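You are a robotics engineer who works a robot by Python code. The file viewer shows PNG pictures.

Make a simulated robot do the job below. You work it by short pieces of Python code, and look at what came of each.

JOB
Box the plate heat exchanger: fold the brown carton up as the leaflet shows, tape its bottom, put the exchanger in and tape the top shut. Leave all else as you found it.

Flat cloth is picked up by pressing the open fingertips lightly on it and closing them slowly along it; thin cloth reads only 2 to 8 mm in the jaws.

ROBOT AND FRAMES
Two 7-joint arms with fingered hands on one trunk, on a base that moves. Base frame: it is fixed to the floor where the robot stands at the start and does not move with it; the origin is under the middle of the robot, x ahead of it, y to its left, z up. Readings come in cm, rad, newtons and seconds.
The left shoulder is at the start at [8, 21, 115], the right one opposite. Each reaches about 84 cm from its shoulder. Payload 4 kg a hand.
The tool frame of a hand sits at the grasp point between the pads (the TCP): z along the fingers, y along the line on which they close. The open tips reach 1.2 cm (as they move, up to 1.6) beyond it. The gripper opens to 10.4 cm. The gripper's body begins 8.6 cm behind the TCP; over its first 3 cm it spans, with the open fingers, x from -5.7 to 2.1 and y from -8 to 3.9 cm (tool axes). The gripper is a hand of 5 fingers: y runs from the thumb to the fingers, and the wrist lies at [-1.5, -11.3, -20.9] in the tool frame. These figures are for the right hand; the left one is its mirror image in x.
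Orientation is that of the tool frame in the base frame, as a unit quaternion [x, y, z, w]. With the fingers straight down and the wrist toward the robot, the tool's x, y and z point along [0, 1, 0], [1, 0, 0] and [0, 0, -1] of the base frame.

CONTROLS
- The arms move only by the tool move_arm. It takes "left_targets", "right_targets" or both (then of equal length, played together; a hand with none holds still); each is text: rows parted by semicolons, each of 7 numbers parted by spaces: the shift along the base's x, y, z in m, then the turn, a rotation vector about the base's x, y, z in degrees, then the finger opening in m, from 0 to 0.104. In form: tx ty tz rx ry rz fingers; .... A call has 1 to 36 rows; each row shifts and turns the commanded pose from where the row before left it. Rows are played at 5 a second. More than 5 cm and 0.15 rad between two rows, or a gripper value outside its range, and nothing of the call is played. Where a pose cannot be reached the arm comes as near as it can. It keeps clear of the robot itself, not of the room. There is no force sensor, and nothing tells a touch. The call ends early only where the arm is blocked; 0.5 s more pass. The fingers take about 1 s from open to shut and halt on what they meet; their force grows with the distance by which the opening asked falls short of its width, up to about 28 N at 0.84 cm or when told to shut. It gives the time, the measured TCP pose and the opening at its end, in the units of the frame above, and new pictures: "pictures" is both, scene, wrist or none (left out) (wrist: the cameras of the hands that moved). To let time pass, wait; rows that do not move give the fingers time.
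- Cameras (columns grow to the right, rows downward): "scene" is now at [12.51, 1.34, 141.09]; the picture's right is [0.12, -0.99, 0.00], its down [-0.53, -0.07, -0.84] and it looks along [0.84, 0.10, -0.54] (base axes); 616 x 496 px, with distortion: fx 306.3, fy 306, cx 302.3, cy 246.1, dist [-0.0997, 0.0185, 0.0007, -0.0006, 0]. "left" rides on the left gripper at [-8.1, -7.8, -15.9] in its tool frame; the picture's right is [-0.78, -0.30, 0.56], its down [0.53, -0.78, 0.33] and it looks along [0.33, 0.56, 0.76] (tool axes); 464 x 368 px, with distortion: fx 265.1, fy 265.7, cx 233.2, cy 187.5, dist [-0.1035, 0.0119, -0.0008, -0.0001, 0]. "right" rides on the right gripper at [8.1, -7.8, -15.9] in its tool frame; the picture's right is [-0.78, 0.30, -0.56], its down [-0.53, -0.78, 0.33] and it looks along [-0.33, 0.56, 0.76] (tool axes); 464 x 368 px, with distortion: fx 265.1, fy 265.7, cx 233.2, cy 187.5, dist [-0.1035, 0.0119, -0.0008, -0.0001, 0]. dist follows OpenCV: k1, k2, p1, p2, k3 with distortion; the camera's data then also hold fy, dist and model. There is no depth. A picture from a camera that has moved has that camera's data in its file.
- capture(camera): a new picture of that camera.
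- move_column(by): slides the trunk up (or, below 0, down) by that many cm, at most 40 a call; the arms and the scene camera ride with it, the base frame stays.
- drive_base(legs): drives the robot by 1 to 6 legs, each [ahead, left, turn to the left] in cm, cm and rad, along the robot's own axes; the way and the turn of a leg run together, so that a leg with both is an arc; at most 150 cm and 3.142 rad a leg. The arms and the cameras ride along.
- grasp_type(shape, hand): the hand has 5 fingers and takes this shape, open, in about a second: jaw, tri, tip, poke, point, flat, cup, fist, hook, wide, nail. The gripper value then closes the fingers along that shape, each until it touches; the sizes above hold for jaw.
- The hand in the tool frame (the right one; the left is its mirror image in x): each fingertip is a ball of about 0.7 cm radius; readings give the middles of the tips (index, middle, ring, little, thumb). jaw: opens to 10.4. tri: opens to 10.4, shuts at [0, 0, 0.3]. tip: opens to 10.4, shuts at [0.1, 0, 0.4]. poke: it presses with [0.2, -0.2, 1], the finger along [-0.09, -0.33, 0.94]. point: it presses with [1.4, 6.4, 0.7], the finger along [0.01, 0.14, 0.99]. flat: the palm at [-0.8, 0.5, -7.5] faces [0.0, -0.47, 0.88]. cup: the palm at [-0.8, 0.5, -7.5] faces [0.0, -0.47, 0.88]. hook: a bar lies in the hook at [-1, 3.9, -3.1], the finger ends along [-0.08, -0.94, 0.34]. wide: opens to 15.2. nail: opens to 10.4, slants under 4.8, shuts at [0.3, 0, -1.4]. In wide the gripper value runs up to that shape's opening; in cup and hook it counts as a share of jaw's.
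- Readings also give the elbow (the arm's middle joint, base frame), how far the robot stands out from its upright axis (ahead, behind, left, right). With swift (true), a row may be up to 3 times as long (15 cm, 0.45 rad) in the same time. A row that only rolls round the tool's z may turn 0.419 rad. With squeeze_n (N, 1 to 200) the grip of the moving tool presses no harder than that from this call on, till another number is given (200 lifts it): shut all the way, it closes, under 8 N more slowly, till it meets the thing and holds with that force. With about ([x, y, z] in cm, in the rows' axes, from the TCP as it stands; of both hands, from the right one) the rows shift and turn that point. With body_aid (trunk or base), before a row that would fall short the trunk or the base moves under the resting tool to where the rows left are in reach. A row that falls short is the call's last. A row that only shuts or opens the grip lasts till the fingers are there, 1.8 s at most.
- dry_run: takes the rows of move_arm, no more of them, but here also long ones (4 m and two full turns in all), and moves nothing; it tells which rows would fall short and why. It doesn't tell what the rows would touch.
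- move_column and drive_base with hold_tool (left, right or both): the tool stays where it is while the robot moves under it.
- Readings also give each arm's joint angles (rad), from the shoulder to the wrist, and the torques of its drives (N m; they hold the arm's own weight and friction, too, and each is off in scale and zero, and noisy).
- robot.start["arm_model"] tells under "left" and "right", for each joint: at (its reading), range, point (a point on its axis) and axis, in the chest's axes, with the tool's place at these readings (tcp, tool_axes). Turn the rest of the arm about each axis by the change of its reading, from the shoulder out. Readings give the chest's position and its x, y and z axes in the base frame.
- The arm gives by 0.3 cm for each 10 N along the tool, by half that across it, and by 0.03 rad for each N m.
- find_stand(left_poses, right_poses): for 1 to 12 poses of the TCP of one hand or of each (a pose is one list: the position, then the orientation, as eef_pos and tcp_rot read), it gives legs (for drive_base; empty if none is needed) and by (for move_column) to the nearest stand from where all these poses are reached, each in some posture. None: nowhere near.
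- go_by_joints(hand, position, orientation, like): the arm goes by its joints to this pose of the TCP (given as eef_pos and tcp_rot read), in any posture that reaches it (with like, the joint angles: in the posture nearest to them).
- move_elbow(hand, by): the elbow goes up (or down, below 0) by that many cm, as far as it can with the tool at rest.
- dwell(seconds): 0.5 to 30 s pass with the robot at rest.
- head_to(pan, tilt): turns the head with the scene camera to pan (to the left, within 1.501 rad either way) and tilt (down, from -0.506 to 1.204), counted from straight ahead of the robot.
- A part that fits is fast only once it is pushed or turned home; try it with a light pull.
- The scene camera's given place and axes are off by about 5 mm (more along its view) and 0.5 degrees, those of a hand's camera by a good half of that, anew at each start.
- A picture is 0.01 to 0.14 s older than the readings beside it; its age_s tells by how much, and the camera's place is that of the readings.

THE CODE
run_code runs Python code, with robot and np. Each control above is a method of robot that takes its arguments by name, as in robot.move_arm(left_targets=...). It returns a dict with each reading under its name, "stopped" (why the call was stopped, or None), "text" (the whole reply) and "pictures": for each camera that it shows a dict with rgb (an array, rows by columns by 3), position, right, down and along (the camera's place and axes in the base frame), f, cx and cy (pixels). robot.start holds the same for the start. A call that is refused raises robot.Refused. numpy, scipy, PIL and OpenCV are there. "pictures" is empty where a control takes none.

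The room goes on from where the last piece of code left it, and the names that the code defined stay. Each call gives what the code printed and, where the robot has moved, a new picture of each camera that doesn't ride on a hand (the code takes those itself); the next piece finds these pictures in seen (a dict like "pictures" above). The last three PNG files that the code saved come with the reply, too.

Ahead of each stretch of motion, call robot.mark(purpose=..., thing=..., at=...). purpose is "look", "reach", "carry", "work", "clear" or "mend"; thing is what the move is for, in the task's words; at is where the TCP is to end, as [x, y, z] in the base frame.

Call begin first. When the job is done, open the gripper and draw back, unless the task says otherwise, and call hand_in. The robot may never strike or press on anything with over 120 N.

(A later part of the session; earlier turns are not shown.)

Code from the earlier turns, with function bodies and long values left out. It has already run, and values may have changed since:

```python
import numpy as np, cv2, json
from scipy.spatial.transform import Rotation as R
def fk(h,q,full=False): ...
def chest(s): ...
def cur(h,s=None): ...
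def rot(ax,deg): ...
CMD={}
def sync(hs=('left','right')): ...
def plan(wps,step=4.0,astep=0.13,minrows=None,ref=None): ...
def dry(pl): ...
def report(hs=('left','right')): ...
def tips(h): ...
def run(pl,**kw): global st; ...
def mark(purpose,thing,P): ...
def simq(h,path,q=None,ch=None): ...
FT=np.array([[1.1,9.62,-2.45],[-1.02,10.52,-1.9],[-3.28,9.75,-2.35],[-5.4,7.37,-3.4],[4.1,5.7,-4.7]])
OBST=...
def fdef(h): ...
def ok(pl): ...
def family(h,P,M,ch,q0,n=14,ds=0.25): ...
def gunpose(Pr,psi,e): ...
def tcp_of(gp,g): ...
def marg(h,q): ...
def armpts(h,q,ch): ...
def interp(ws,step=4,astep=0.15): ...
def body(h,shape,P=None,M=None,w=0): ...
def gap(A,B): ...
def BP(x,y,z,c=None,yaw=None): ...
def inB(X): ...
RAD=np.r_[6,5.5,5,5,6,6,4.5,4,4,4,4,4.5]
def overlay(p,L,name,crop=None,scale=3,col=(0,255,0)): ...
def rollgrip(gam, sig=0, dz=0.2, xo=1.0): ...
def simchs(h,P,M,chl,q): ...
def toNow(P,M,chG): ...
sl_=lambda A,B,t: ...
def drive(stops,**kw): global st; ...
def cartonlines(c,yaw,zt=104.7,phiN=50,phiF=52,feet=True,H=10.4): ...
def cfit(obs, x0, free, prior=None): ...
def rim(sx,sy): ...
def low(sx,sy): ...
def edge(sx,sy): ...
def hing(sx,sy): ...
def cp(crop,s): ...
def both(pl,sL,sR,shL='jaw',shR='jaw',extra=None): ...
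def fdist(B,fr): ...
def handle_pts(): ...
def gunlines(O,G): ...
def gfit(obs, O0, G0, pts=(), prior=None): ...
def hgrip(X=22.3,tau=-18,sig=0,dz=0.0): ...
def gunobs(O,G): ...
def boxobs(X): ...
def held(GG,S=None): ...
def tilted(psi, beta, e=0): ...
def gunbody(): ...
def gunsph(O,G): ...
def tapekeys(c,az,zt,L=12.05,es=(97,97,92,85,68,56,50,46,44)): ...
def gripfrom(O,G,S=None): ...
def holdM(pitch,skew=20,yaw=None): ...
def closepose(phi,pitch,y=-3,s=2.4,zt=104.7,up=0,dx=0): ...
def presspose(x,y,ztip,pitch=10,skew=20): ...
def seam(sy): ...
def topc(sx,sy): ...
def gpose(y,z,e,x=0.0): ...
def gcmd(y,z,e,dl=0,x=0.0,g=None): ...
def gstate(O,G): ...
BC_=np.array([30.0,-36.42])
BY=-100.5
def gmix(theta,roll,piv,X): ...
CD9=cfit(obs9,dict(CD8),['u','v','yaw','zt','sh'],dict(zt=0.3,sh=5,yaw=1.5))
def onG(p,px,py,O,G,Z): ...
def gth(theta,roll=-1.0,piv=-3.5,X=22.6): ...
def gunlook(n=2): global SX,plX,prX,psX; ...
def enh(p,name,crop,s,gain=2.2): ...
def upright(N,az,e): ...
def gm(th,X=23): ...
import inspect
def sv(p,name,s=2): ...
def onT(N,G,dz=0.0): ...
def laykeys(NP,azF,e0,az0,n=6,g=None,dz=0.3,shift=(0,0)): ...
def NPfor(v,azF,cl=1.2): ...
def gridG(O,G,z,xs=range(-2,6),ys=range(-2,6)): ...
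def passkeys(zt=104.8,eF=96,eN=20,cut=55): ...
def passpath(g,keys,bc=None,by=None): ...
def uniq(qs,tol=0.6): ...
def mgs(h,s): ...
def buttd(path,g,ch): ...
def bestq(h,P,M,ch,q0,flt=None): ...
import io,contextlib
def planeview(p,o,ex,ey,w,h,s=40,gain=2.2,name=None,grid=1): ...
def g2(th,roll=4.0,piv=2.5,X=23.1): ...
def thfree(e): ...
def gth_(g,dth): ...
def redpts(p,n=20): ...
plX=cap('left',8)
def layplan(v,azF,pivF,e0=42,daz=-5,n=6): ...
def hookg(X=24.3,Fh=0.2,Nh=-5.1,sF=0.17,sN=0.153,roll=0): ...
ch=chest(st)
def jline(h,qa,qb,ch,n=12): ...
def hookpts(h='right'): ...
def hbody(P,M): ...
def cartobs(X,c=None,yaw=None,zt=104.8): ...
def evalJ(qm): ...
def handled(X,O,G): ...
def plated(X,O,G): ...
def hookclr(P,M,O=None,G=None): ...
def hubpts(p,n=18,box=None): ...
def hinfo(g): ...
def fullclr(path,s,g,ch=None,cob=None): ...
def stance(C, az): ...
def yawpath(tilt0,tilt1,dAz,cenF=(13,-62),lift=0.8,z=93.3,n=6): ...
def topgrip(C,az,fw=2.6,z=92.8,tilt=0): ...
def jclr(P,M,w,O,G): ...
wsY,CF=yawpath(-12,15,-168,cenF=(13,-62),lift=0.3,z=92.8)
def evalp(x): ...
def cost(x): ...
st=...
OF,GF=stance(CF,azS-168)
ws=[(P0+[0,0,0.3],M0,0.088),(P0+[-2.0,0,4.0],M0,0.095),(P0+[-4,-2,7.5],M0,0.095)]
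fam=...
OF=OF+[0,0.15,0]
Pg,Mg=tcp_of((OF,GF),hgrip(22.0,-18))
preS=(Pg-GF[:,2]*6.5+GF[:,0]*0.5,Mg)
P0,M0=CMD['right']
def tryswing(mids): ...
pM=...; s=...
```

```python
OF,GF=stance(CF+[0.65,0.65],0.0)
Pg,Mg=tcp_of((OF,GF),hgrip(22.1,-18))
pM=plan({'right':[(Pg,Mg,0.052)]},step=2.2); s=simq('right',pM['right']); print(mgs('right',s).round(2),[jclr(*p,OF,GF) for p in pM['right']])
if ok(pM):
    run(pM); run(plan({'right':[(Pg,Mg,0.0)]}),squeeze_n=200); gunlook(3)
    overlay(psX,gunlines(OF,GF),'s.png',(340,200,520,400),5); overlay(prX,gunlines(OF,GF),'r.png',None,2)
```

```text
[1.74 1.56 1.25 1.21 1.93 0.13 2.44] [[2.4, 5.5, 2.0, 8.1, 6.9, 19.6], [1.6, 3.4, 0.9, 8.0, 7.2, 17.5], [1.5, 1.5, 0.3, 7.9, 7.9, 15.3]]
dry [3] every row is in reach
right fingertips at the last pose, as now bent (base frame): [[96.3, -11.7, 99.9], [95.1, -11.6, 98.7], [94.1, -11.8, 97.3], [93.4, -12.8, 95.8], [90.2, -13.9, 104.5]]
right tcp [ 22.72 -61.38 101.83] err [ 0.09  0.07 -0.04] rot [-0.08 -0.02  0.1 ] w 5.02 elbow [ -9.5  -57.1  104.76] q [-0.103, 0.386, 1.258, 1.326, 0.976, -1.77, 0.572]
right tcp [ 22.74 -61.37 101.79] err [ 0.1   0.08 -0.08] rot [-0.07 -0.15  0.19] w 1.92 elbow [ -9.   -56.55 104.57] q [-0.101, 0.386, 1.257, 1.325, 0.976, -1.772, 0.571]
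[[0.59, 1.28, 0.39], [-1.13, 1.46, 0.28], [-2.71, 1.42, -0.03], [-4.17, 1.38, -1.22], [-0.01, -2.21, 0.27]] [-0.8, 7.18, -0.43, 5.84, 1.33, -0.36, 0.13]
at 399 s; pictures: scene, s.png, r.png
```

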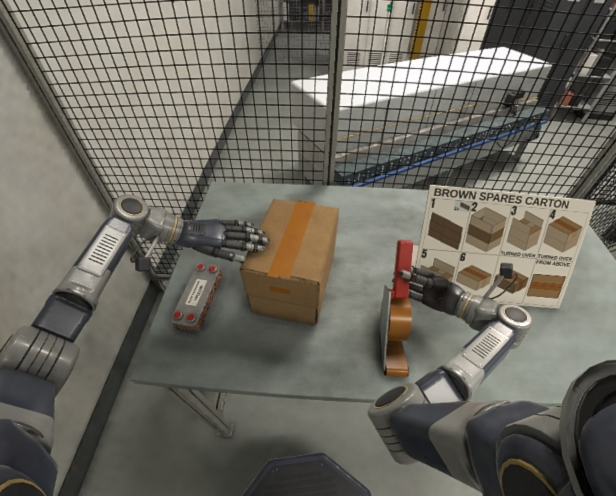

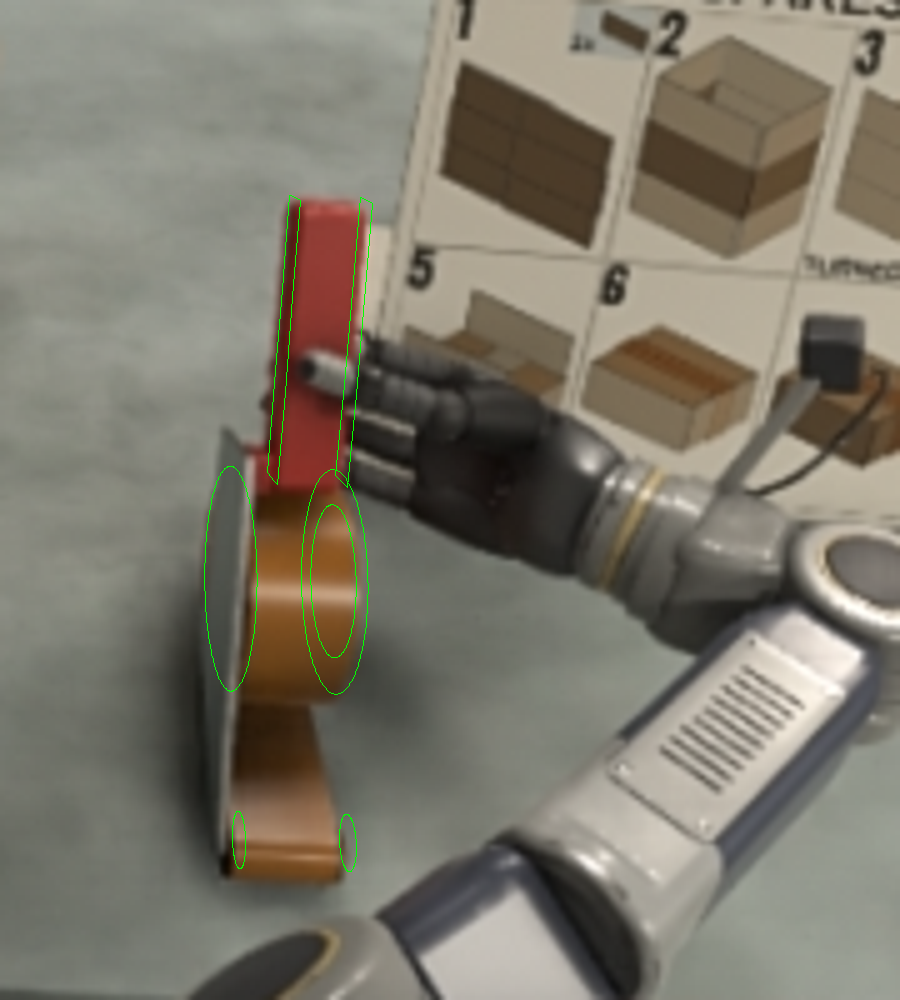

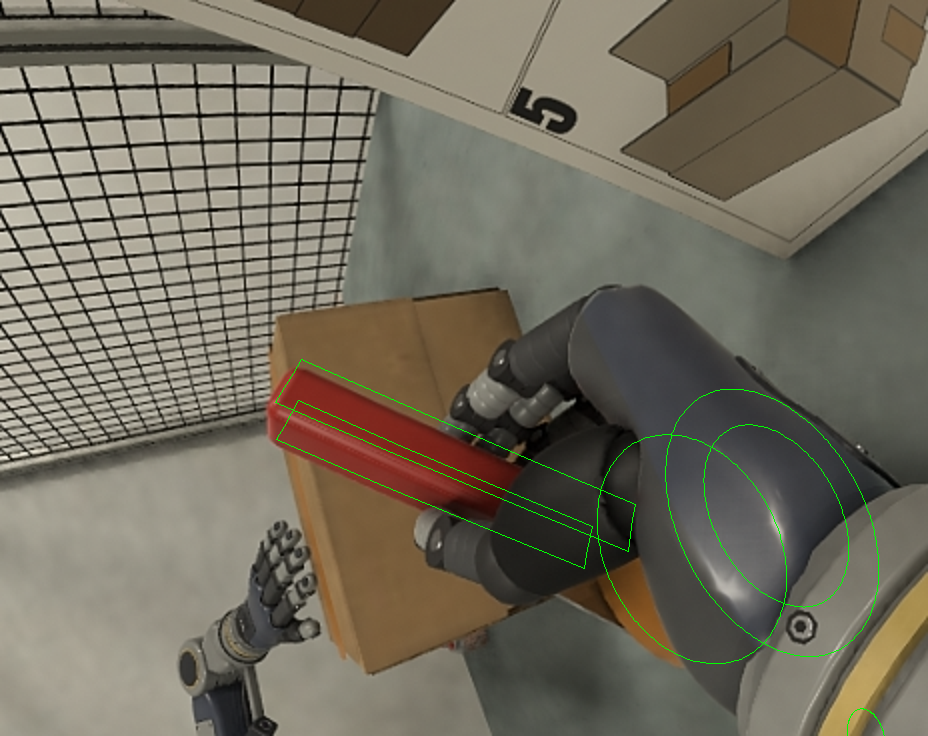

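```python
def g3(th,roll=0.0,piv=0.0,X=22.0):
    n=hgrip(22.4,-18); return np.array([X,0.8,0.0]),R.from_rotvec(np.radians([roll,piv,th])).as_matrix()@n[1]
def tabled(X,ue=0.0):
    d=np.c_[ue-X[:,0],np.abs(X[:,2]-84.7)-1.3]; return np.linalg.norm(np.maximum(d,0),axis=1)+np.minimum(d.max(1),0)
def need_edge(path,s,ch,cl=2.0):
    # smallest shift of the table's edge (forward) that clears hand, arm and gun
    B=np.concatenate([np.r_[body('right','jaw',p[0],p[1],0.02),np.c_[armpts('right',x[0],ch),RAD]] for p,x in zip(path,s)])
    for ue in np.arange(-5,30,0.5):
        if (tabled(B[:,:3],ue)-B[:,3]).min()>cl: return ue
for zt,zc in ((104.8,132.7),(104.8,126),(96.5,126),(96.5,120)):
  c2_=(ch[0]+[0,0,zc-ch[0][2]],ch[1])
  for eW,tW in ((-22,0),(-12,-8),(5,-18)):
    ks=[(-4,zt+1.25,52,2),(-11,zt+1.25,35,2),(-13.2,zt+0.9,(35+eW)/2-5,2),(-13.7,zt-0.7,eW,tW),(-13.7,zt-5.3,eW,tW)]
    w=[gcmd(y,z,e,0,0,g3(t))[:2] for y,z,e,t in ks]; pa=[w[0]]+interp(w)
    s=simq('right',pa,np.array([0.4,0,-0.4,1.8,2.0,-1.0,-1.0]),c2_)
    print(zt,zc,eW,'e %.1f'%max(x[1] for x in s),mgs('right',s).round(2),s[-1][0].round(2),s[-1][2].round(0),'wrist',s[-1][3].round(0),'edge',need_edge(pa,s,c2_),'butt %.1f'%buttd(pa,g3(0),c2_))
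```

```text
104.8 132.7 -22 e 0.0 [1.56 0.89 2.05 0.78 0.54 0.22 0.27] [ 0.21  0.1  -0.52  0.83  1.99 -1.78 -2.73] [-18. -63. 103.] wrist [  5. -52.  86.] edge 12.0 butt 22.8
104.8 132.7 -12 e 0.0 [1.56 0.89 2.07 0.78 0.54 0.25 0.43] [ 0.24 -0.01 -0.48  1.05  1.96 -1.76 -2.57] [-21. -62. 103.] wrist [  4. -51.  89.] edge 10.0 butt 22.9
104.8 132.7 5 e 0.0 [1.56 0.87 2.07 0.78 0.54 0.31 0.7 ] [ 0.26 -0.11 -0.46  1.31  2.   -1.7  -2.3 ] [-24. -62. 103.] wrist [  3. -51.  94.] edge -5.0 butt 22.9
104.8 126 -22 e 0.0 [1.58 0.92 2.05 0.59 0.66 0.26 0.52] [ 0.25 -0.02 -0.45  1.19  1.93 -1.75 -2.48] [-21. -62.  96.] wrist [  5. -52.  86.] edge 12.0 butt 22.8
104.8 126 -12 e 0.0 [1.58 0.89 2.05 0.59 0.66 0.3  0.66] [ 0.25 -0.09 -0.44  1.35  1.94 -1.71 -2.35] [-23. -62.  96.] wrist [  4. -51.  89.] edge 10.0 butt 22.9
104.8 126 5 e 0.0 [1.58 0.86 2.05 0.59 0.66 0.4  0.9 ] [ 0.25 -0.15 -0.44  1.57  2.   -1.61 -2.1 ] [-25. -62.  97.] wrist [  3. -51.  94.] edge -5.0 butt 22.9
96.5 126 -22 e 0.0 [1.56 0.89 2.02 0.69 0.51 0.22 0.2 ] [ 0.18  0.14 -0.54  0.73  2.02 -1.79 -2.8 ] [-16. -63.  96.] wrist [  5. -52.  78.] edge 12.0 butt 22.8
96.5 126 -12 e 0.0 [1.56 0.89 2.06 0.84 0.51 0.24 0.37] [ 0.23  0.02 -0.5   0.96  1.97 -1.77 -2.63] [-20. -63.  96.] wrist [  4. -51.  81.] edge 11.0 butt 22.9
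96.5 126 5 e 0.0 [1.56 0.88 2.07 0.84 0.51 0.29 0.65] [ 0.26 -0.09 -0.46  1.24  2.   -1.72 -2.35] [-23. -62.  96.] wrist [  3. -51.  86.] edge 10.0 butt 22.9
96.5 120 -22 e 0.0 [1.58 0.91 2.05 0.65 0.62 0.25 0.44] [ 0.24  0.01 -0.47  1.08  1.94 -1.76 -2.56] [-20. -62.  90.] wrist [  5. -52.  78.] edge 12.0 butt 22.8
96.5 120 -12 e 0.0 [1.58 0.9  2.05 0.65 0.62 0.28 0.58] [ 0.25 -0.07 -0.45  1.26  1.94 -1.73 -2.42] [-23. -62.  90.] wrist [  4. -51.  81.] edge 11.0 butt 22.9
96.5 120 5 e 0.0 [1.58 0.86 2.05 0.65 0.62 0.36 0.83] [ 0.25 -0.15 -0.44  1.49  2.   -1.64 -2.17] [-25. -62.  91.] wrist [  3. -51.  86.] edge 10.0 butt 22.9
at 399 s; pictures: none, as the robot has not moved
```

```python
gN=(GF.T@(cur('right')[0]-OF+[0.2,-0.2,0]),GF.T@cur('right')[1]); gN=(GF.T@(CMD['right'][0]-OF),GF.T@CMD['right'][1])
ks=[(gunpose([8.5,-61,91],0,126),g3(1)),(gunpose([17,-57,104],-4,102),g3(-3)),(gunpose([22,-47,111],-8,76),g3(-8)),(gpose(-3.5,110,54,0),g3(-14))]
ws=[(*tcp_of(k,g),0.0) for k,g in ks]
pM=plan({'right':ws},step=[3,4,4,4],astep=0.12); s=simq('right',pM['right']); print(len(s),mgs('right',s).round(2),s[-1][0].round(2),s[-1][2].round(0))
def fullclr(path,s,g,ch=None,cob=None,shape='jaw'):
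    ch=ch or chest(st); cob=cob or cartobs; o={}
    for p,x in zip(path,s):
        B=np.r_[body('right',shape,p[0],p[1],0.02),np.c_[armpts('right',x[0],ch),RAD]]; Gs=gunsph(*held(g,p[:2]))
        for k,f in (('box',cob),('leaf',OBST['leaflet']),('table',OBST['table'])):
            o['hand'+k]=min(o.get('hand'+k,99),(f(B[:,:3])-B[:,3]).min()); o['gun'+k]=min(o.get('gun'+k,99),(f(Gs[:,:3])-Gs[:,3]).min())
        o['gunleft']=min(o.get('gunleft',99),gap(Gs,body('left','flat')))
    print({k:round(float(v),1) for k,v in o.items()},'butt %.1f'%buttd(path,g,ch),'e %.2f'%max(x[1] for x in s))
fullclr(pM['right'],s,g3(-3)); fullclr(pM['right'][-10:],s[-10:],g3(-22))
if ok(pM) and mgs('right',s).min()>0.1:
    mark('carry','tape gun to the seam',ws[-1][0]); run(pM); gunlook(3); O0,G0=held(g3(-14))
    overlay(psX,gunlines(O0,G0),'s.png',(210,150,390,350),5); overlay(prX,gunlines(O0,G0),'r.png',None,2); overlay(plX,gunlines(O0,G0),'l.png',(100,0,330,170),4)
```

```text
18 [0.71 1.53 1.09 0.62 1.22 0.21 2.22] [-1.15  0.6   1.47  1.71  1.65 -1.39 -0.78] [-17. -45. 108.]
{'handbox': 9.6, 'gunbox': 5.5, 'handleaf': 9.0, 'gunleaf': 9.2, 'handtable': 9.6, 'guntable': 1.5, 'gunleft': 7.3} butt 39.7 e 0.00
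{'handbox': 9.6, 'gunbox': 2.4, 'handleaf': 18.9, 'gunleaf': 18.5, 'handtable': 16.3, 'guntable': 20.0, 'gunleft': 3.2} butt 41.2 e 0.00
dry [18] every row is in reach
right fingertips at the last pose, as now bent (base frame): [[75.7, 10.3, 129.7], [77.0, 11.0, 129.0], [78.3, 11.4, 128.0], [79.9, 11.0, 127.1], [74.3, 10.1, 126.4]]
right tcp [ 14.64 -33.51 128.37] err [0.16 0.03 0.1 ] rot [-0.25  0.26  0.42] w 1.15 elbow [-16.36 -45.16 107.82] q [-1.14, 0.588, 1.45, 1.714, 1.651, -1.382, -0.759]
[[0.69, 1.38, 0.36], [-1.16, 0.87, 0.3], [-2.66, 0.52, -0.22], [-4.18, 0.81, -1.2], [0.28, -2.01, 0.29]] [-1.0, 8.87, -2.3, 6.81, 1.72, 0.14, -0.08]
at 404 s; pictures: scene, s.png, r.png, l.png
```

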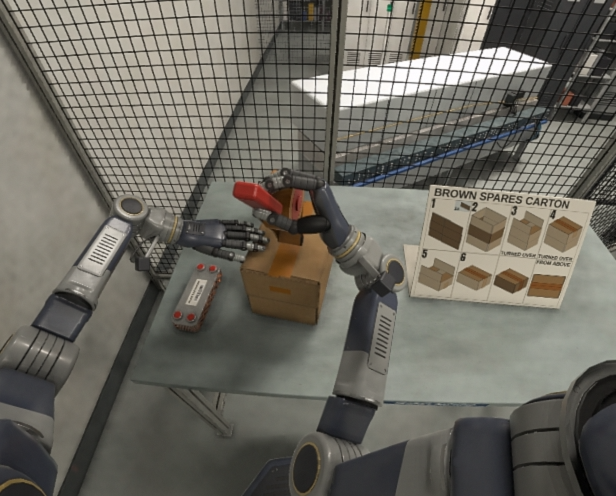

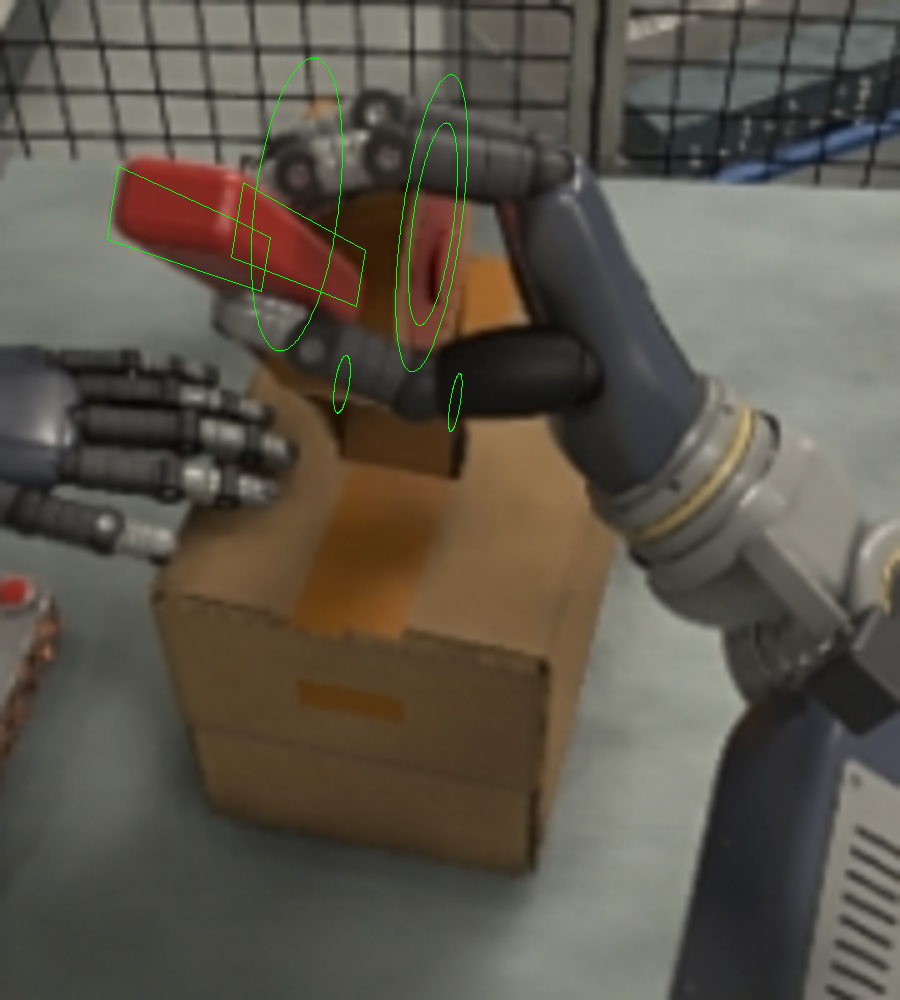

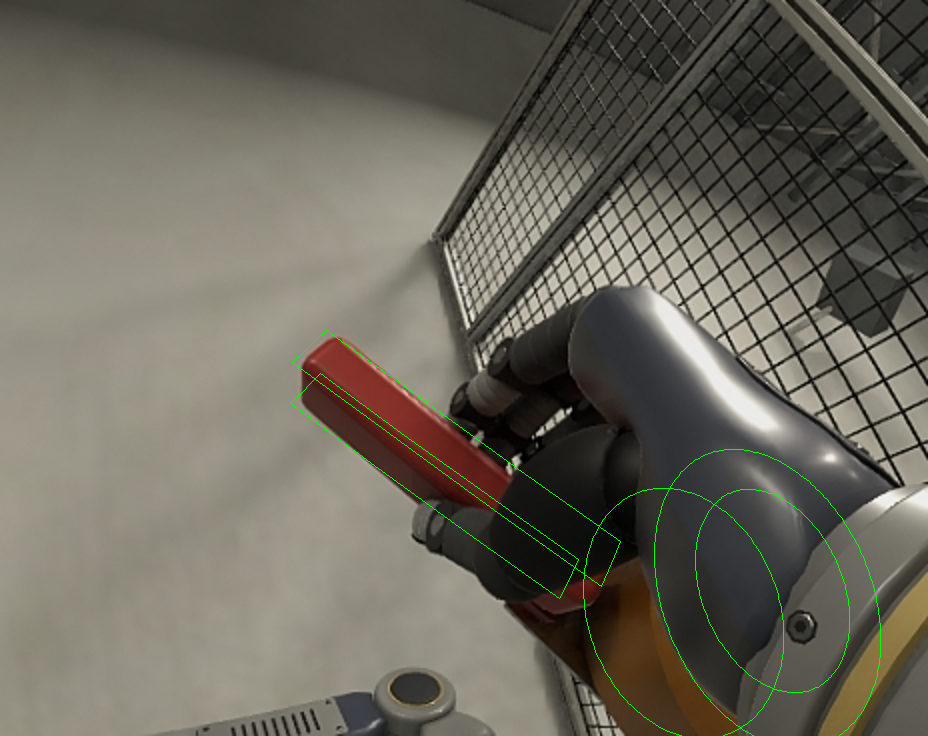

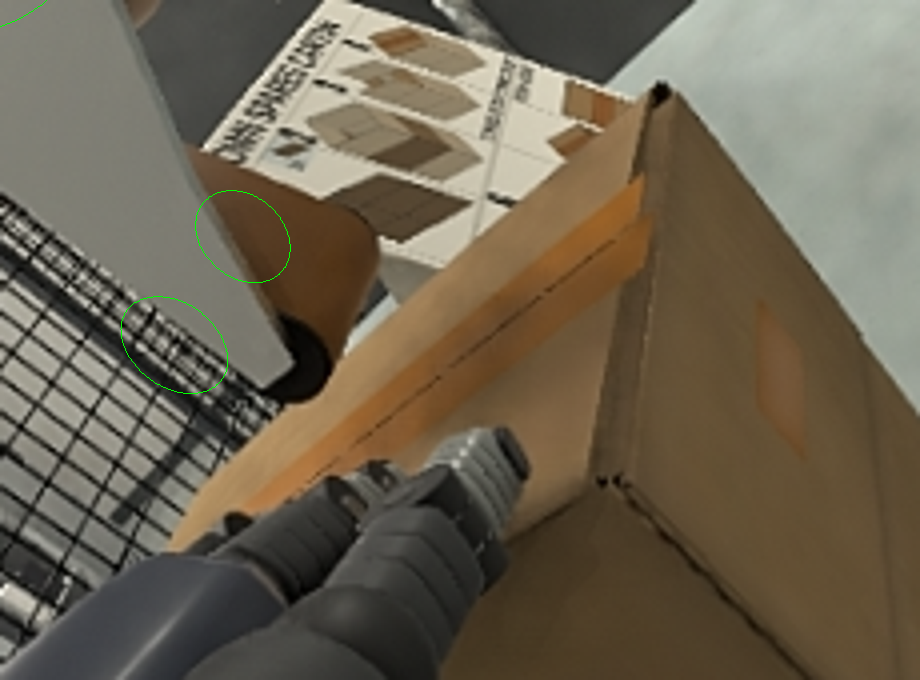

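```python
mark('carry','tape gun to the seam',cur('right')[0])
st=robot.move_elbow(hand='right',by=-6); print(st['stopped'],st['text'][:160]); report(['right'])
print(np.round(st['left_fingertips'],2).tolist(),FT.round(2).tolist(),st['left_joint torques'])
print([inB(t).round(2).tolist() for t in tips('left')])
def wrench(h,q,dtau,P,ch):
    P_,M_,pts,axs=fk(h,q,True); Pc=ch[1].T@(P-ch[0]); J=np.cross(axs,Pc-pts)/100
    return ch[1]@np.linalg.lstsq(J,dtau,rcond=None)[0]
```

```text
None time_s: 406.1
left_eef_pos: [80.73, 25.2, 100.24]
left_tcp_rot: [0.954, 0.255, 0.078, 0.139]
left_width: 0.02
left_shape: flat
left_fingertips: [[-1.2, 9.67, -2
right tcp [ 14.63 -33.53 128.39] err [0.15 0.02 0.12] rot [-0.28  0.19  0.34] w 1.16 elbow [-16.7  -51.09 104.37] q [-1.0, 0.365, 1.122, 1.714, 1.868, -1.154, -0.806]
[[-1.2, 9.67, -2.59], [1.11, 10.58, -2.03], [3.23, 9.77, -2.48], [5.47, 7.56, -3.63], [-3.96, 5.71, -4.66]] [[1.1, 9.62, -2.45], [-1.02, 10.52, -1.9], [-3.28, 9.75, -2.35], [-5.4, 7.37, -3.4], [4.1, 5.7, -4.7]] [-0.4, 14.37, 1.41, 4.04, 0.63, 0.19, 0.03]
[[-5.57, -6.53, 105.55], [-5.39, -3.99, 105.48], [-6.97, -2.33, 105.82], [-10.03, -1.11, 106.42], [-8.73, -10.68, 106.1]]
at 406 s; pictures: scene
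```

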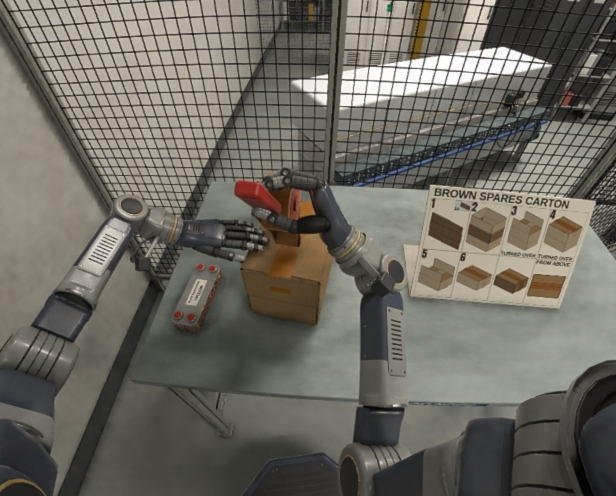

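```python
ch=chest(st); sync(['left']); P,M=CMD['left']
mark('work','carton: hold it down',P-[0,0,0.95]); run(plan({'left':[(P-[0,0,0.95],M)]},step=0.5))
print([inB(t).round(2).tolist() for t in tips('left')],fdef('left'),st['left_joint torques'])
zt=104.8; eW=-22
ks=[(-6,zt+1.25,50,2),(-11,zt+1.25,35,2),(-13.2,zt+0.9,3,2),(-13.7,zt-0.7,eW,0),(-13.7,zt-5.3,eW,0)]
ws=[gcmd(y,z,e,0,0,g3(t)) for y,z,e,t in ks]; pM=plan({'right':ws},step=2.5,astep=0.1); s=simq('right',pM['right'])
print(len(s),mgs('right',s).round(2),[x[2].round(0).tolist() for x in s[::5]],s[-1][0].round(2),need_edge(pM['right'],s,ch)); r=dry(pM)
```

```text
left tcp [ 24.89 -21.12  99.67] err [0.11 0.06 0.38] rot [-0.96 -0.38 -0.09] w 9.57 elbow [ -8.12  -2.9  115.87] q [0.513, 1.018, -1.038, 0.817, 1.798, -1.367, -1.588]
[[-5.72, -6.47, 105.38], [-5.41, -3.95, 105.31], [-7.13, -2.32, 105.41], [-10.2, -1.08, 105.97], [-8.91, -10.65, 105.58]] [[-0.06, -0.04, -0.4], [0.07, 0.09, -0.4], [-0.07, -0.05, -0.12], [0.07, 0.06, -0.29], [0.14, 0.03, 0.03]] [-0.58, 11.93, -0.14, 2.59, -0.85, 0.19, -0.09]
20 [0.36 0.82 1.3  0.77 0.01 0.05 0.31] [[-19.0, -54.0, 103.0], [-21.0, -72.0, 104.0], [-21.0, -72.0, 105.0], [-20.0, -67.0, 103.0]] [-1.12  0.17  1.21  0.83  1.6  -1.96 -2.69] 12.0
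dry [20] every row is in reach
right fingertips at the last pose, as now bent (base frame): [[56.1, 6.7, 92.9], [57.5, 7.3, 93.3], [59.1, 7.7, 93.8], [60.6, 7.4, 94.8], [58.1, 7.1, 90.3]]
at 407 s; pictures: scene
```

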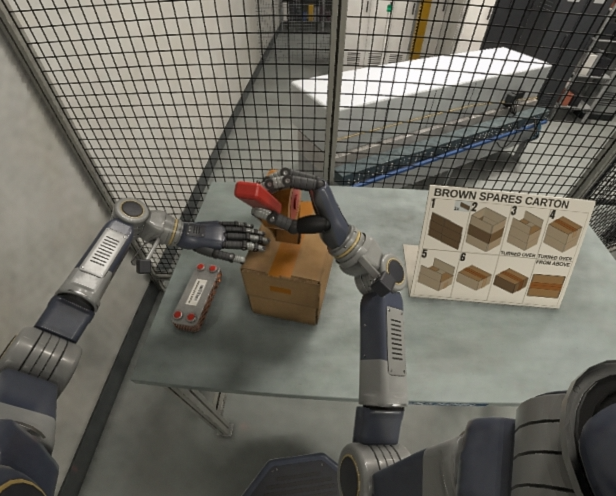

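```python
CL0=CMD['left']; PL0=cur('left'); c0=chest(st)
mark('carry','carton to the table edge',PL0[0]-[13,0,0])
drive([(c0[0][0]-13.0,c0[0][1],10.2)]); gunlook(3); ch=chest(st)
BCn=np.array(BC_[:2])+(cur('left')[0]-PL0[0])[:2]; print(BCn,fdef('left'),st['left_joint torques'])
overlay(psX,cartonlines(BCn,BY,104.8,90,90),'s.png',(200,150,380,350),5); overlay(plX,cartonlines(BCn,BY,104.8,90,90),'l.png',(130,0,400,290),3.3); sv(prX,'r.png',2)
```

```text
legs [[-12.79, 2.3, -0.0]] stopped None chest [-43.15 -42.03 132.78] hd 10.19
left tcp [ 12.01 -21.12  99.87] err [0. 0. 0.] rot [0. 0. 0.] w 0.03 elbow [-21.17  -2.66 115.95] q [0.511, 1.018, -1.033, 0.81, 1.806, -1.374, -1.597]
right tcp [  1.79 -33.52 128.46] err [0. 0. 0.] rot [0. 0. 0.] w 1.19 elbow [-29.58 -51.8  104.39] q [-1.002, 0.365, 1.126, 1.71, 1.869, -1.152, -0.817]
[[0.4, 1.42, 0.43], [-1.2, 1.03, 0.3], [-2.66, 0.53, -0.05], [-4.18, 0.81, -1.2], [-0.09, -1.84, 0.23]] [-0.01, 8.95, -1.25, 7.19, 1.44, -0.13, -0.11]
[ 17.12 -36.41] [[-0.22, 0.09, -0.08], [-0.07, 0.17, -0.21], [-0.12, 0.07, -0.05], [0.07, 0.06, -0.29], [0.05, -0.04, 0.02]] [-0.91, 11.99, -0.95, 2.09, -1.31, 0.58, -0.06]
at 409 s; pictures: scene, s.png, l.png, r.png
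```

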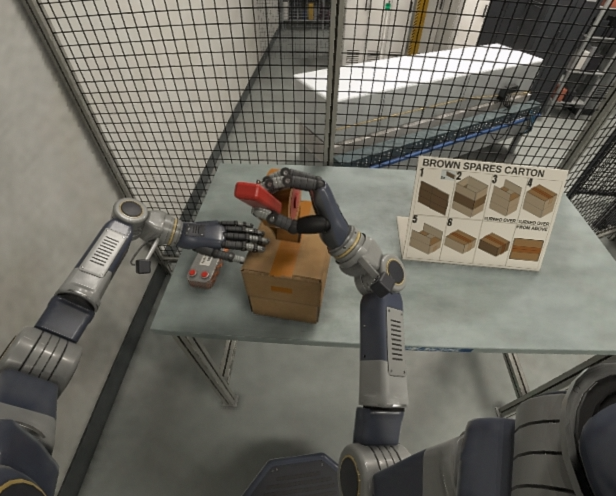

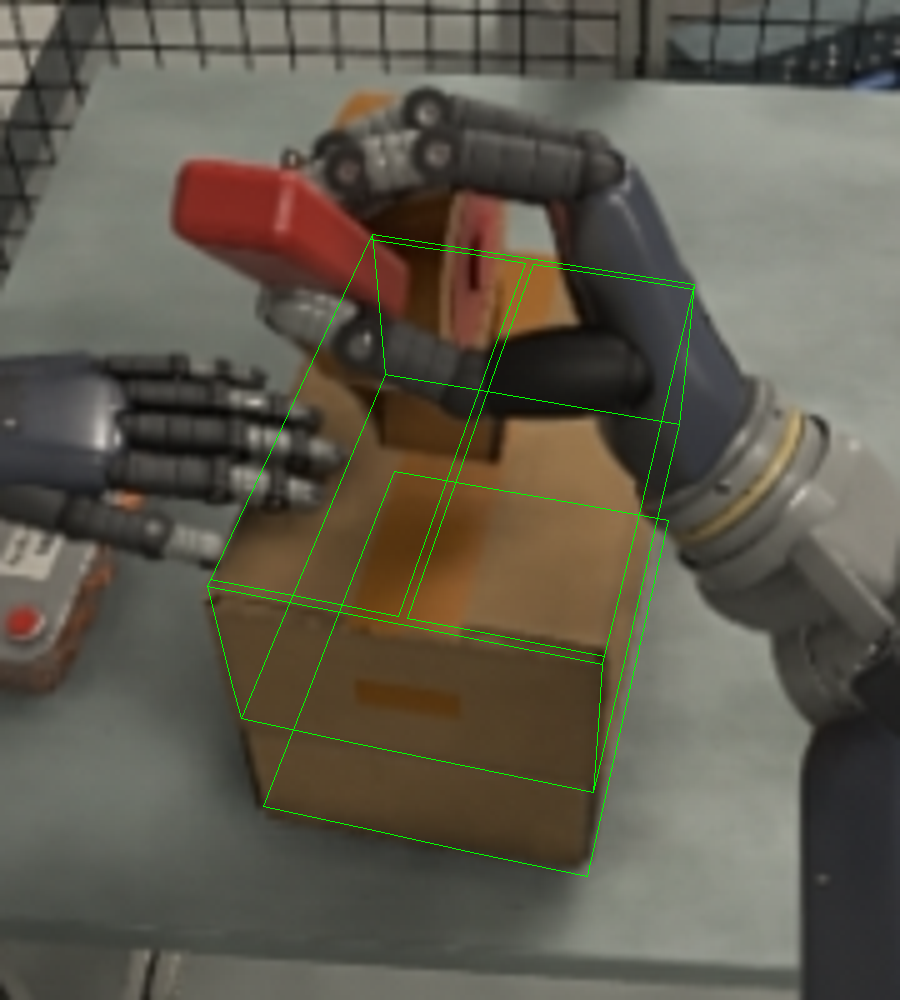

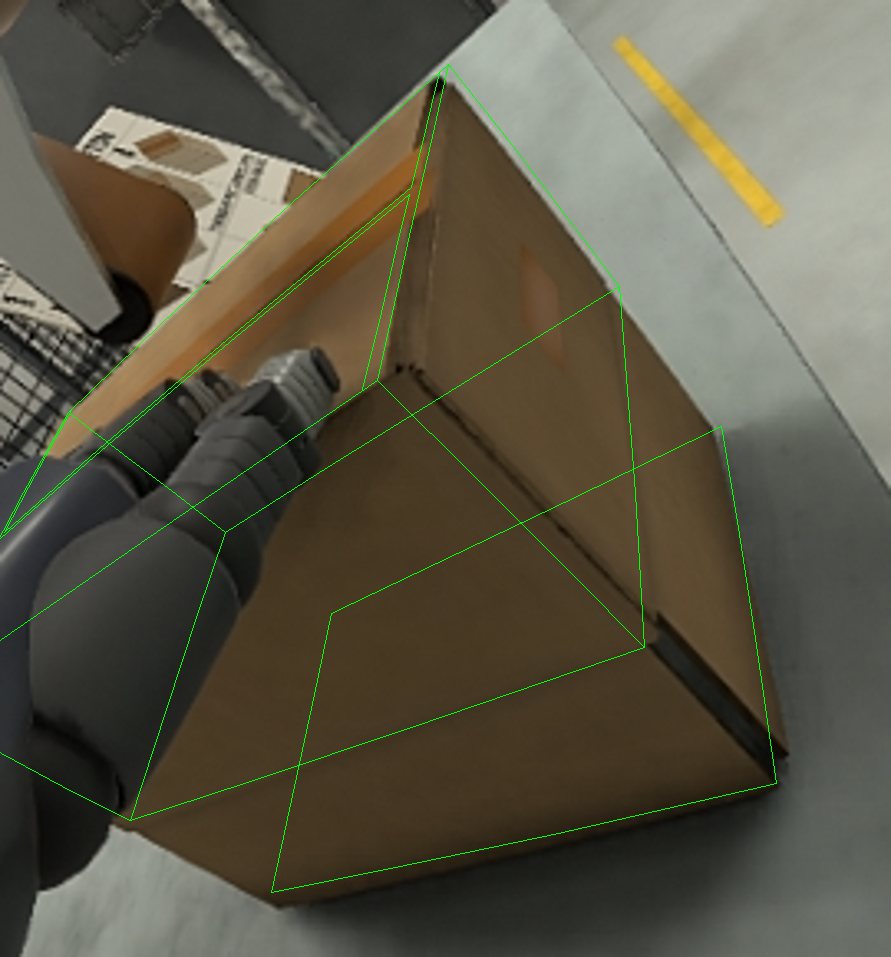

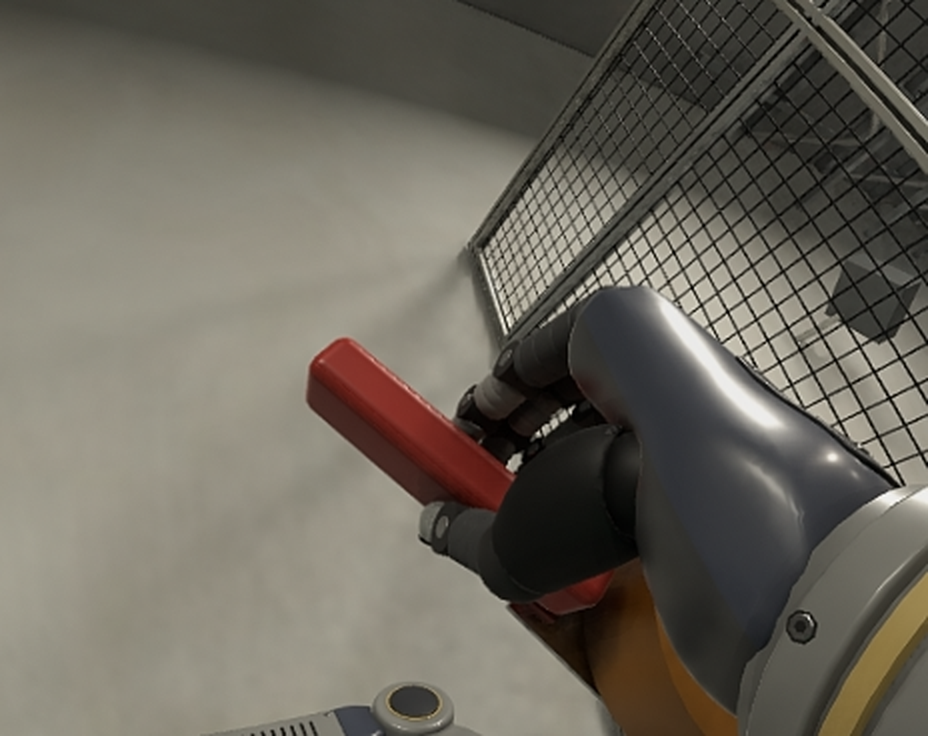

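```python
cS=cp((200,150),5); cL=cp((130,0),3.3)
foot=lambda sx,sy:(lambda d:(sx*8.7,sy*12.1,86.0))
obsC=[(psX,*cS(207,597),topc(-1,-1)),(psX,*cS(605,653),topc(1,-1)),(psX,*cS(585,866),foot(1,-1)),(psX,*cS(260,812),foot(-1,-1)),(psX,*cS(408,697),lambda d:(0,-12.2,99.7)),
 (plX,*cL(441,75),topc(1,-1)),(plX,*cL(398,369),topc(-1,-1)),(plX,*cL(783,777),foot(-1,-1)),(plX,*cL(280,908),foot(-1,1)),(plX,*cL(543,304),lambda d:(0,-12.2,99.7)),(plX,*cL(655,620),low(-1,-1))]
CD10=cfit(obsC,dict(CD9,u=17.1,v=-36.4,yaw=-98,zt=104.7,sh=0),['u','v','yaw','zt'])
BC_=np.array([CD10['u'],CD10['v']]); BY=float(CD10['yaw']); Rb=rot('z',BY); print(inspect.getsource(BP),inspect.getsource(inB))
obsG=[(prX,'handle',redpts(prX)),(psX,'handle',[cS(*x) for x in ((182,163),(172,215),(180,235),(250,280),(290,170),(405,265),(240,164))]),(psX,'roller',[cS(*x) for x in ((382,445),(440,455),(497,463),(503,435))]),(psX,'hub',[cS(*x) for x in ((452,250),(455,330),(497,260),(490,330))]),
 (plX,'roller',[cL(*x) for x in ((150,315),(135,338),(110,341),(170,280),(196,235),(188,205))])]
O0,G0=held(g3(-18)); O7,G7=gfit(obsG,O0,G0); gstate(O7,G7); GG18=gripfrom(O7,G7)
overlay(psX,cartonlines(BC_,BY,104.8,90,90)+gunlines(O7,G7),'s.png',(200,150,380,350),5); overlay(plX,cartonlines(BC_,BY,104.8,90,90)+gunlines(O7,G7),'l.png',(130,0,400,290),3.3)
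```

```text
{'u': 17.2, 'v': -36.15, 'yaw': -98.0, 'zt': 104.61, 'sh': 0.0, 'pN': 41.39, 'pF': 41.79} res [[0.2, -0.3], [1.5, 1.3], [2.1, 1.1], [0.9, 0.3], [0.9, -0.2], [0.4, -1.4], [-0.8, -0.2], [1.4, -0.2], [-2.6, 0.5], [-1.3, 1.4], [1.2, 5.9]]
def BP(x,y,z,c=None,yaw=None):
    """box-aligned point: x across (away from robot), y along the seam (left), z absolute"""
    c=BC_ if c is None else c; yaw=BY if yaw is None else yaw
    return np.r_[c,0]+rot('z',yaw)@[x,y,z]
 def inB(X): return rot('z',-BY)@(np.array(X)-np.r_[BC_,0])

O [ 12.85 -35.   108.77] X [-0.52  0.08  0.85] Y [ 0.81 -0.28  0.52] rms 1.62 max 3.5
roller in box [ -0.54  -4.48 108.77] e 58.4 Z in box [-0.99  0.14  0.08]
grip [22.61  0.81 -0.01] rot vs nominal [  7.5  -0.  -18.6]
at 409 s; pictures: s.png, l.png
```

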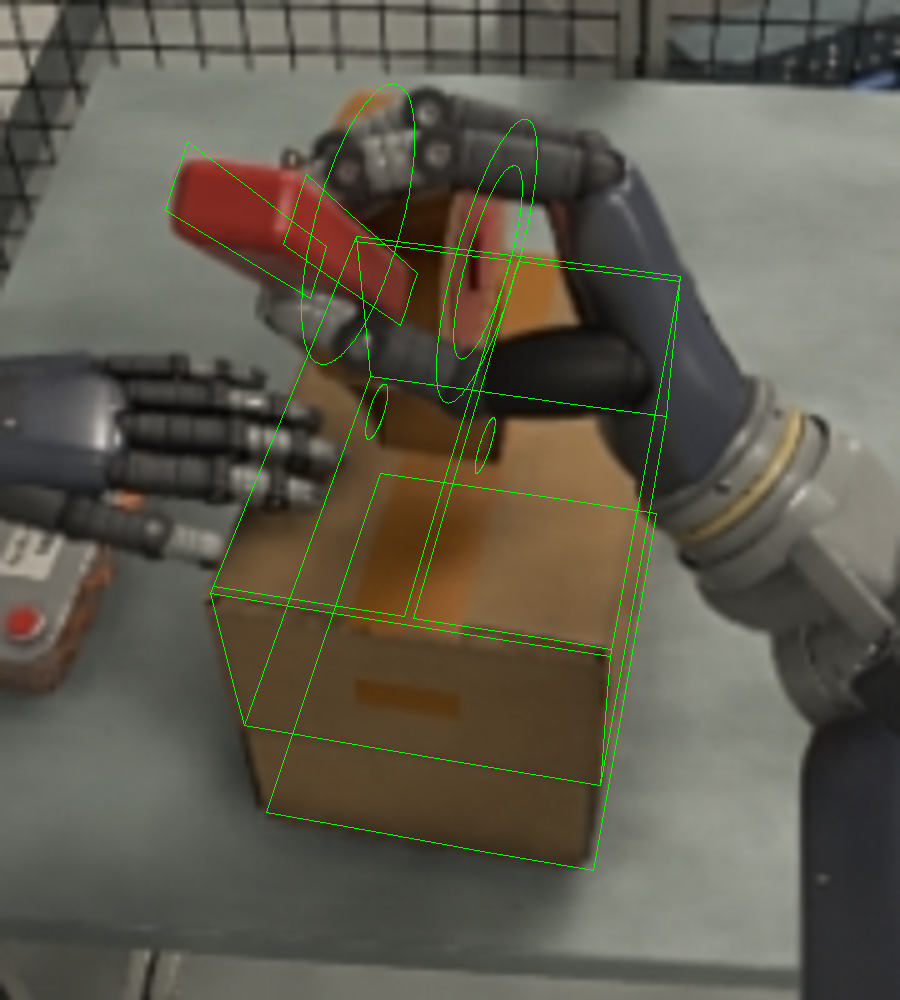

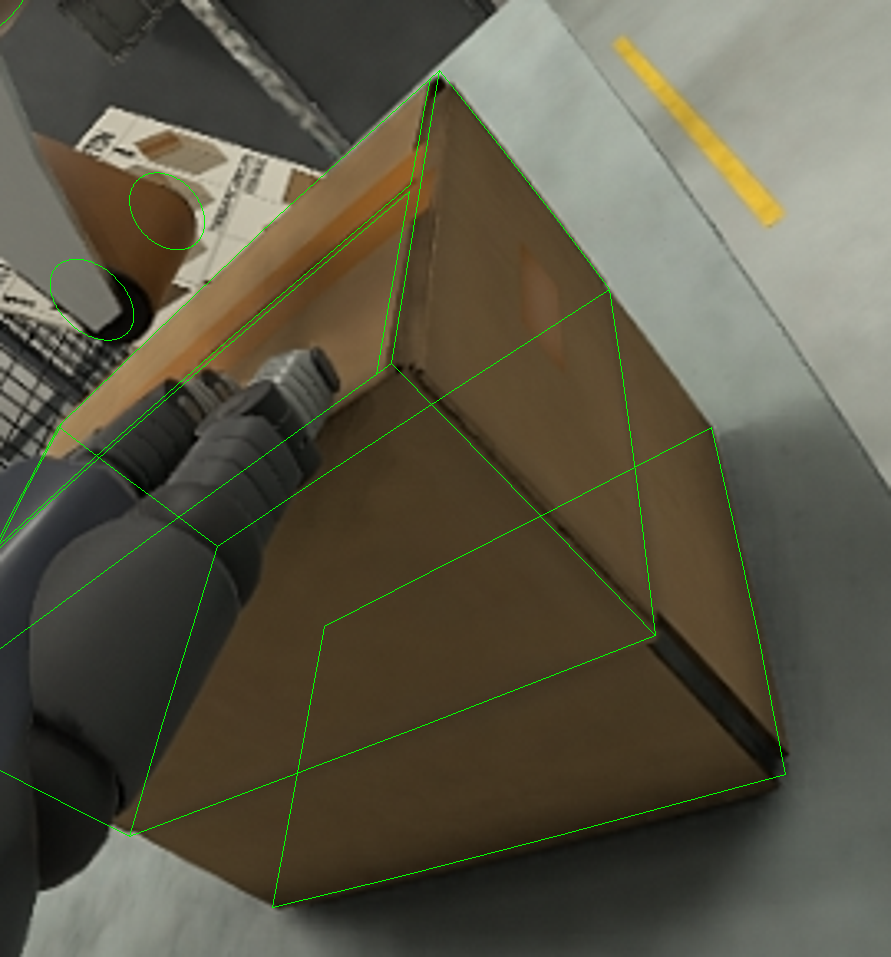

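```python
def g4(th): return g3(th,2.0,0.0,22.6)
ksA=[(-5.5,106.05,54,-8),(-7,106.05,50,2),(-10.5,106.05,38,3),(-12.2,106.0,22,3)]
ksB=[(-13.1,105.6,5,2),(-13.45,104.6,-11,0),(-13.45,103.4,-18,-2),(-13.45,99.4,-19,-2)]
wsA=[gcmd(y,z,e,0,0.15,g4(t)) for y,z,e,t in ksA]; wsB=[gcmd(y,z,e,0,0.15,g4(t)) for y,z,e,t in ksB]
PL,ML=CMD['left']
pM=plan({'right':wsA,'left':[(PL-[0,0,0.45],ML)]*4},step=2.5,astep=0.1); s=simq('right',pM['right']); print(len(s),mgs('right',s).round(2))
pa=interp([wsA[-1][:2]]+[w[:2] for w in wsB]); s2=simq('right',pa,s[-1][0]); print(mgs('right',s2).round(2),s2[-1][0].round(2),'edge',need_edge(pa,s2,ch,0.0)); fullclr(pM['right'],s,g4(2)); fullclr(pa,s2,g4(-2))
if ok(pM) and max(x[1] for x in s)<0.2:
    mark('work','tape the bottom seam to the near edge',wsA[-1][0]); run(pM); gunlook(3); O0,G0=held(g4(3)); gstate(O0,G0); print(fdef('left'),st['left_joint torques'])
    overlay(psX,gunlines(O0,G0),'s.png',(200,190,380,390),5); overlay(prX,gunlines(O0,G0),'r.png',None,2); overlay(plX,gunlines(O0,G0),'l.png',(190,0,350,140),6)
```

```text
11 [0.43 0.8  1.33 0.73 0.12 0.88 1.12]
[0.57 0.81 1.42 0.89 0.22 0.09 0.39] [-1.18  0.09  1.15  0.92  1.72 -1.92 -2.61] edge -3.0
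{'handbox': 8.7, 'gunbox': -0.2, 'handleaf': 37.0, 'gunleaf': 36.1, 'handtable': 16.6, 'guntable': 18.6, 'gunleft': 2.5} butt 24.0 e 0.01
{'handbox': 10.1, 'gunbox': -1.2, 'handleaf': 33.9, 'gunleaf': 41.0, 'handtable': 3.4, 'guntable': 10.6, 'gunleft': 5.8} butt 21.7 e 0.02
dry [11, 11] every row is in reach
left fingertips at the last pose, as now bent (base frame): [[71.6, 12.4, 104.9], [74.2, 12.7, 105.0], [75.5, 14.6, 105.2], [76.2, 17.9, 105.8], [66.8, 14.9, 105.4]]
right fingertips at the last pose, as now bent (base frame): [[46.9, 1.3, 116.6], [48.0, 2.0, 115.9], [49.4, 2.4, 114.9], [51.2, 2.2, 114.6], [46.4, 1.2, 113.3]]
right tcp [-15.42 -31.66 115.02] err [-0.07  0.07 -0.19] rot [ 0.08 -0.93 -0.29] w 1.06 elbow [-36.43 -71.48 105.01] q [-1.056, -0.321, 0.529, 1.71, 2.613, -1.115, -1.838]
left tcp [ 12.1  -21.22  99.83] err [ 0.09 -0.11  0.41] rot [-0.84 -0.28 -0.09] w 9.59 elbow [-20.83  -2.82 115.93] q [0.506, 1.014, -1.019, 0.789, 1.817, -1.382, -1.618]
[[0.83, 1.03, 0.25], [-1.13, 1.21, 0.43], [-2.78, 1.24, 0.06], [-4.22, 1.15, -1.11], [-0.5, -2.0, 0.32]] [-0.95, 1.02, 1.39, 5.5, 0.76, -0.1, 0.63]
roller in box [  0.16 -12.13 106.14] e 21.1 Z in box [-1.    0.01  0.  ]
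[[-0.04, -0.13, -0.0], [0.08, 0.07, -0.05], [-0.12, 0.07, -0.05], [0.07, 0.06, -0.29], [-0.05, -0.04, 0.01]] [-0.19, 13.31, 0.22, 3.51, -0.36, 0.39, 0.02]
at 412 s; pictures: scene, s.png, r.png, l.png
```

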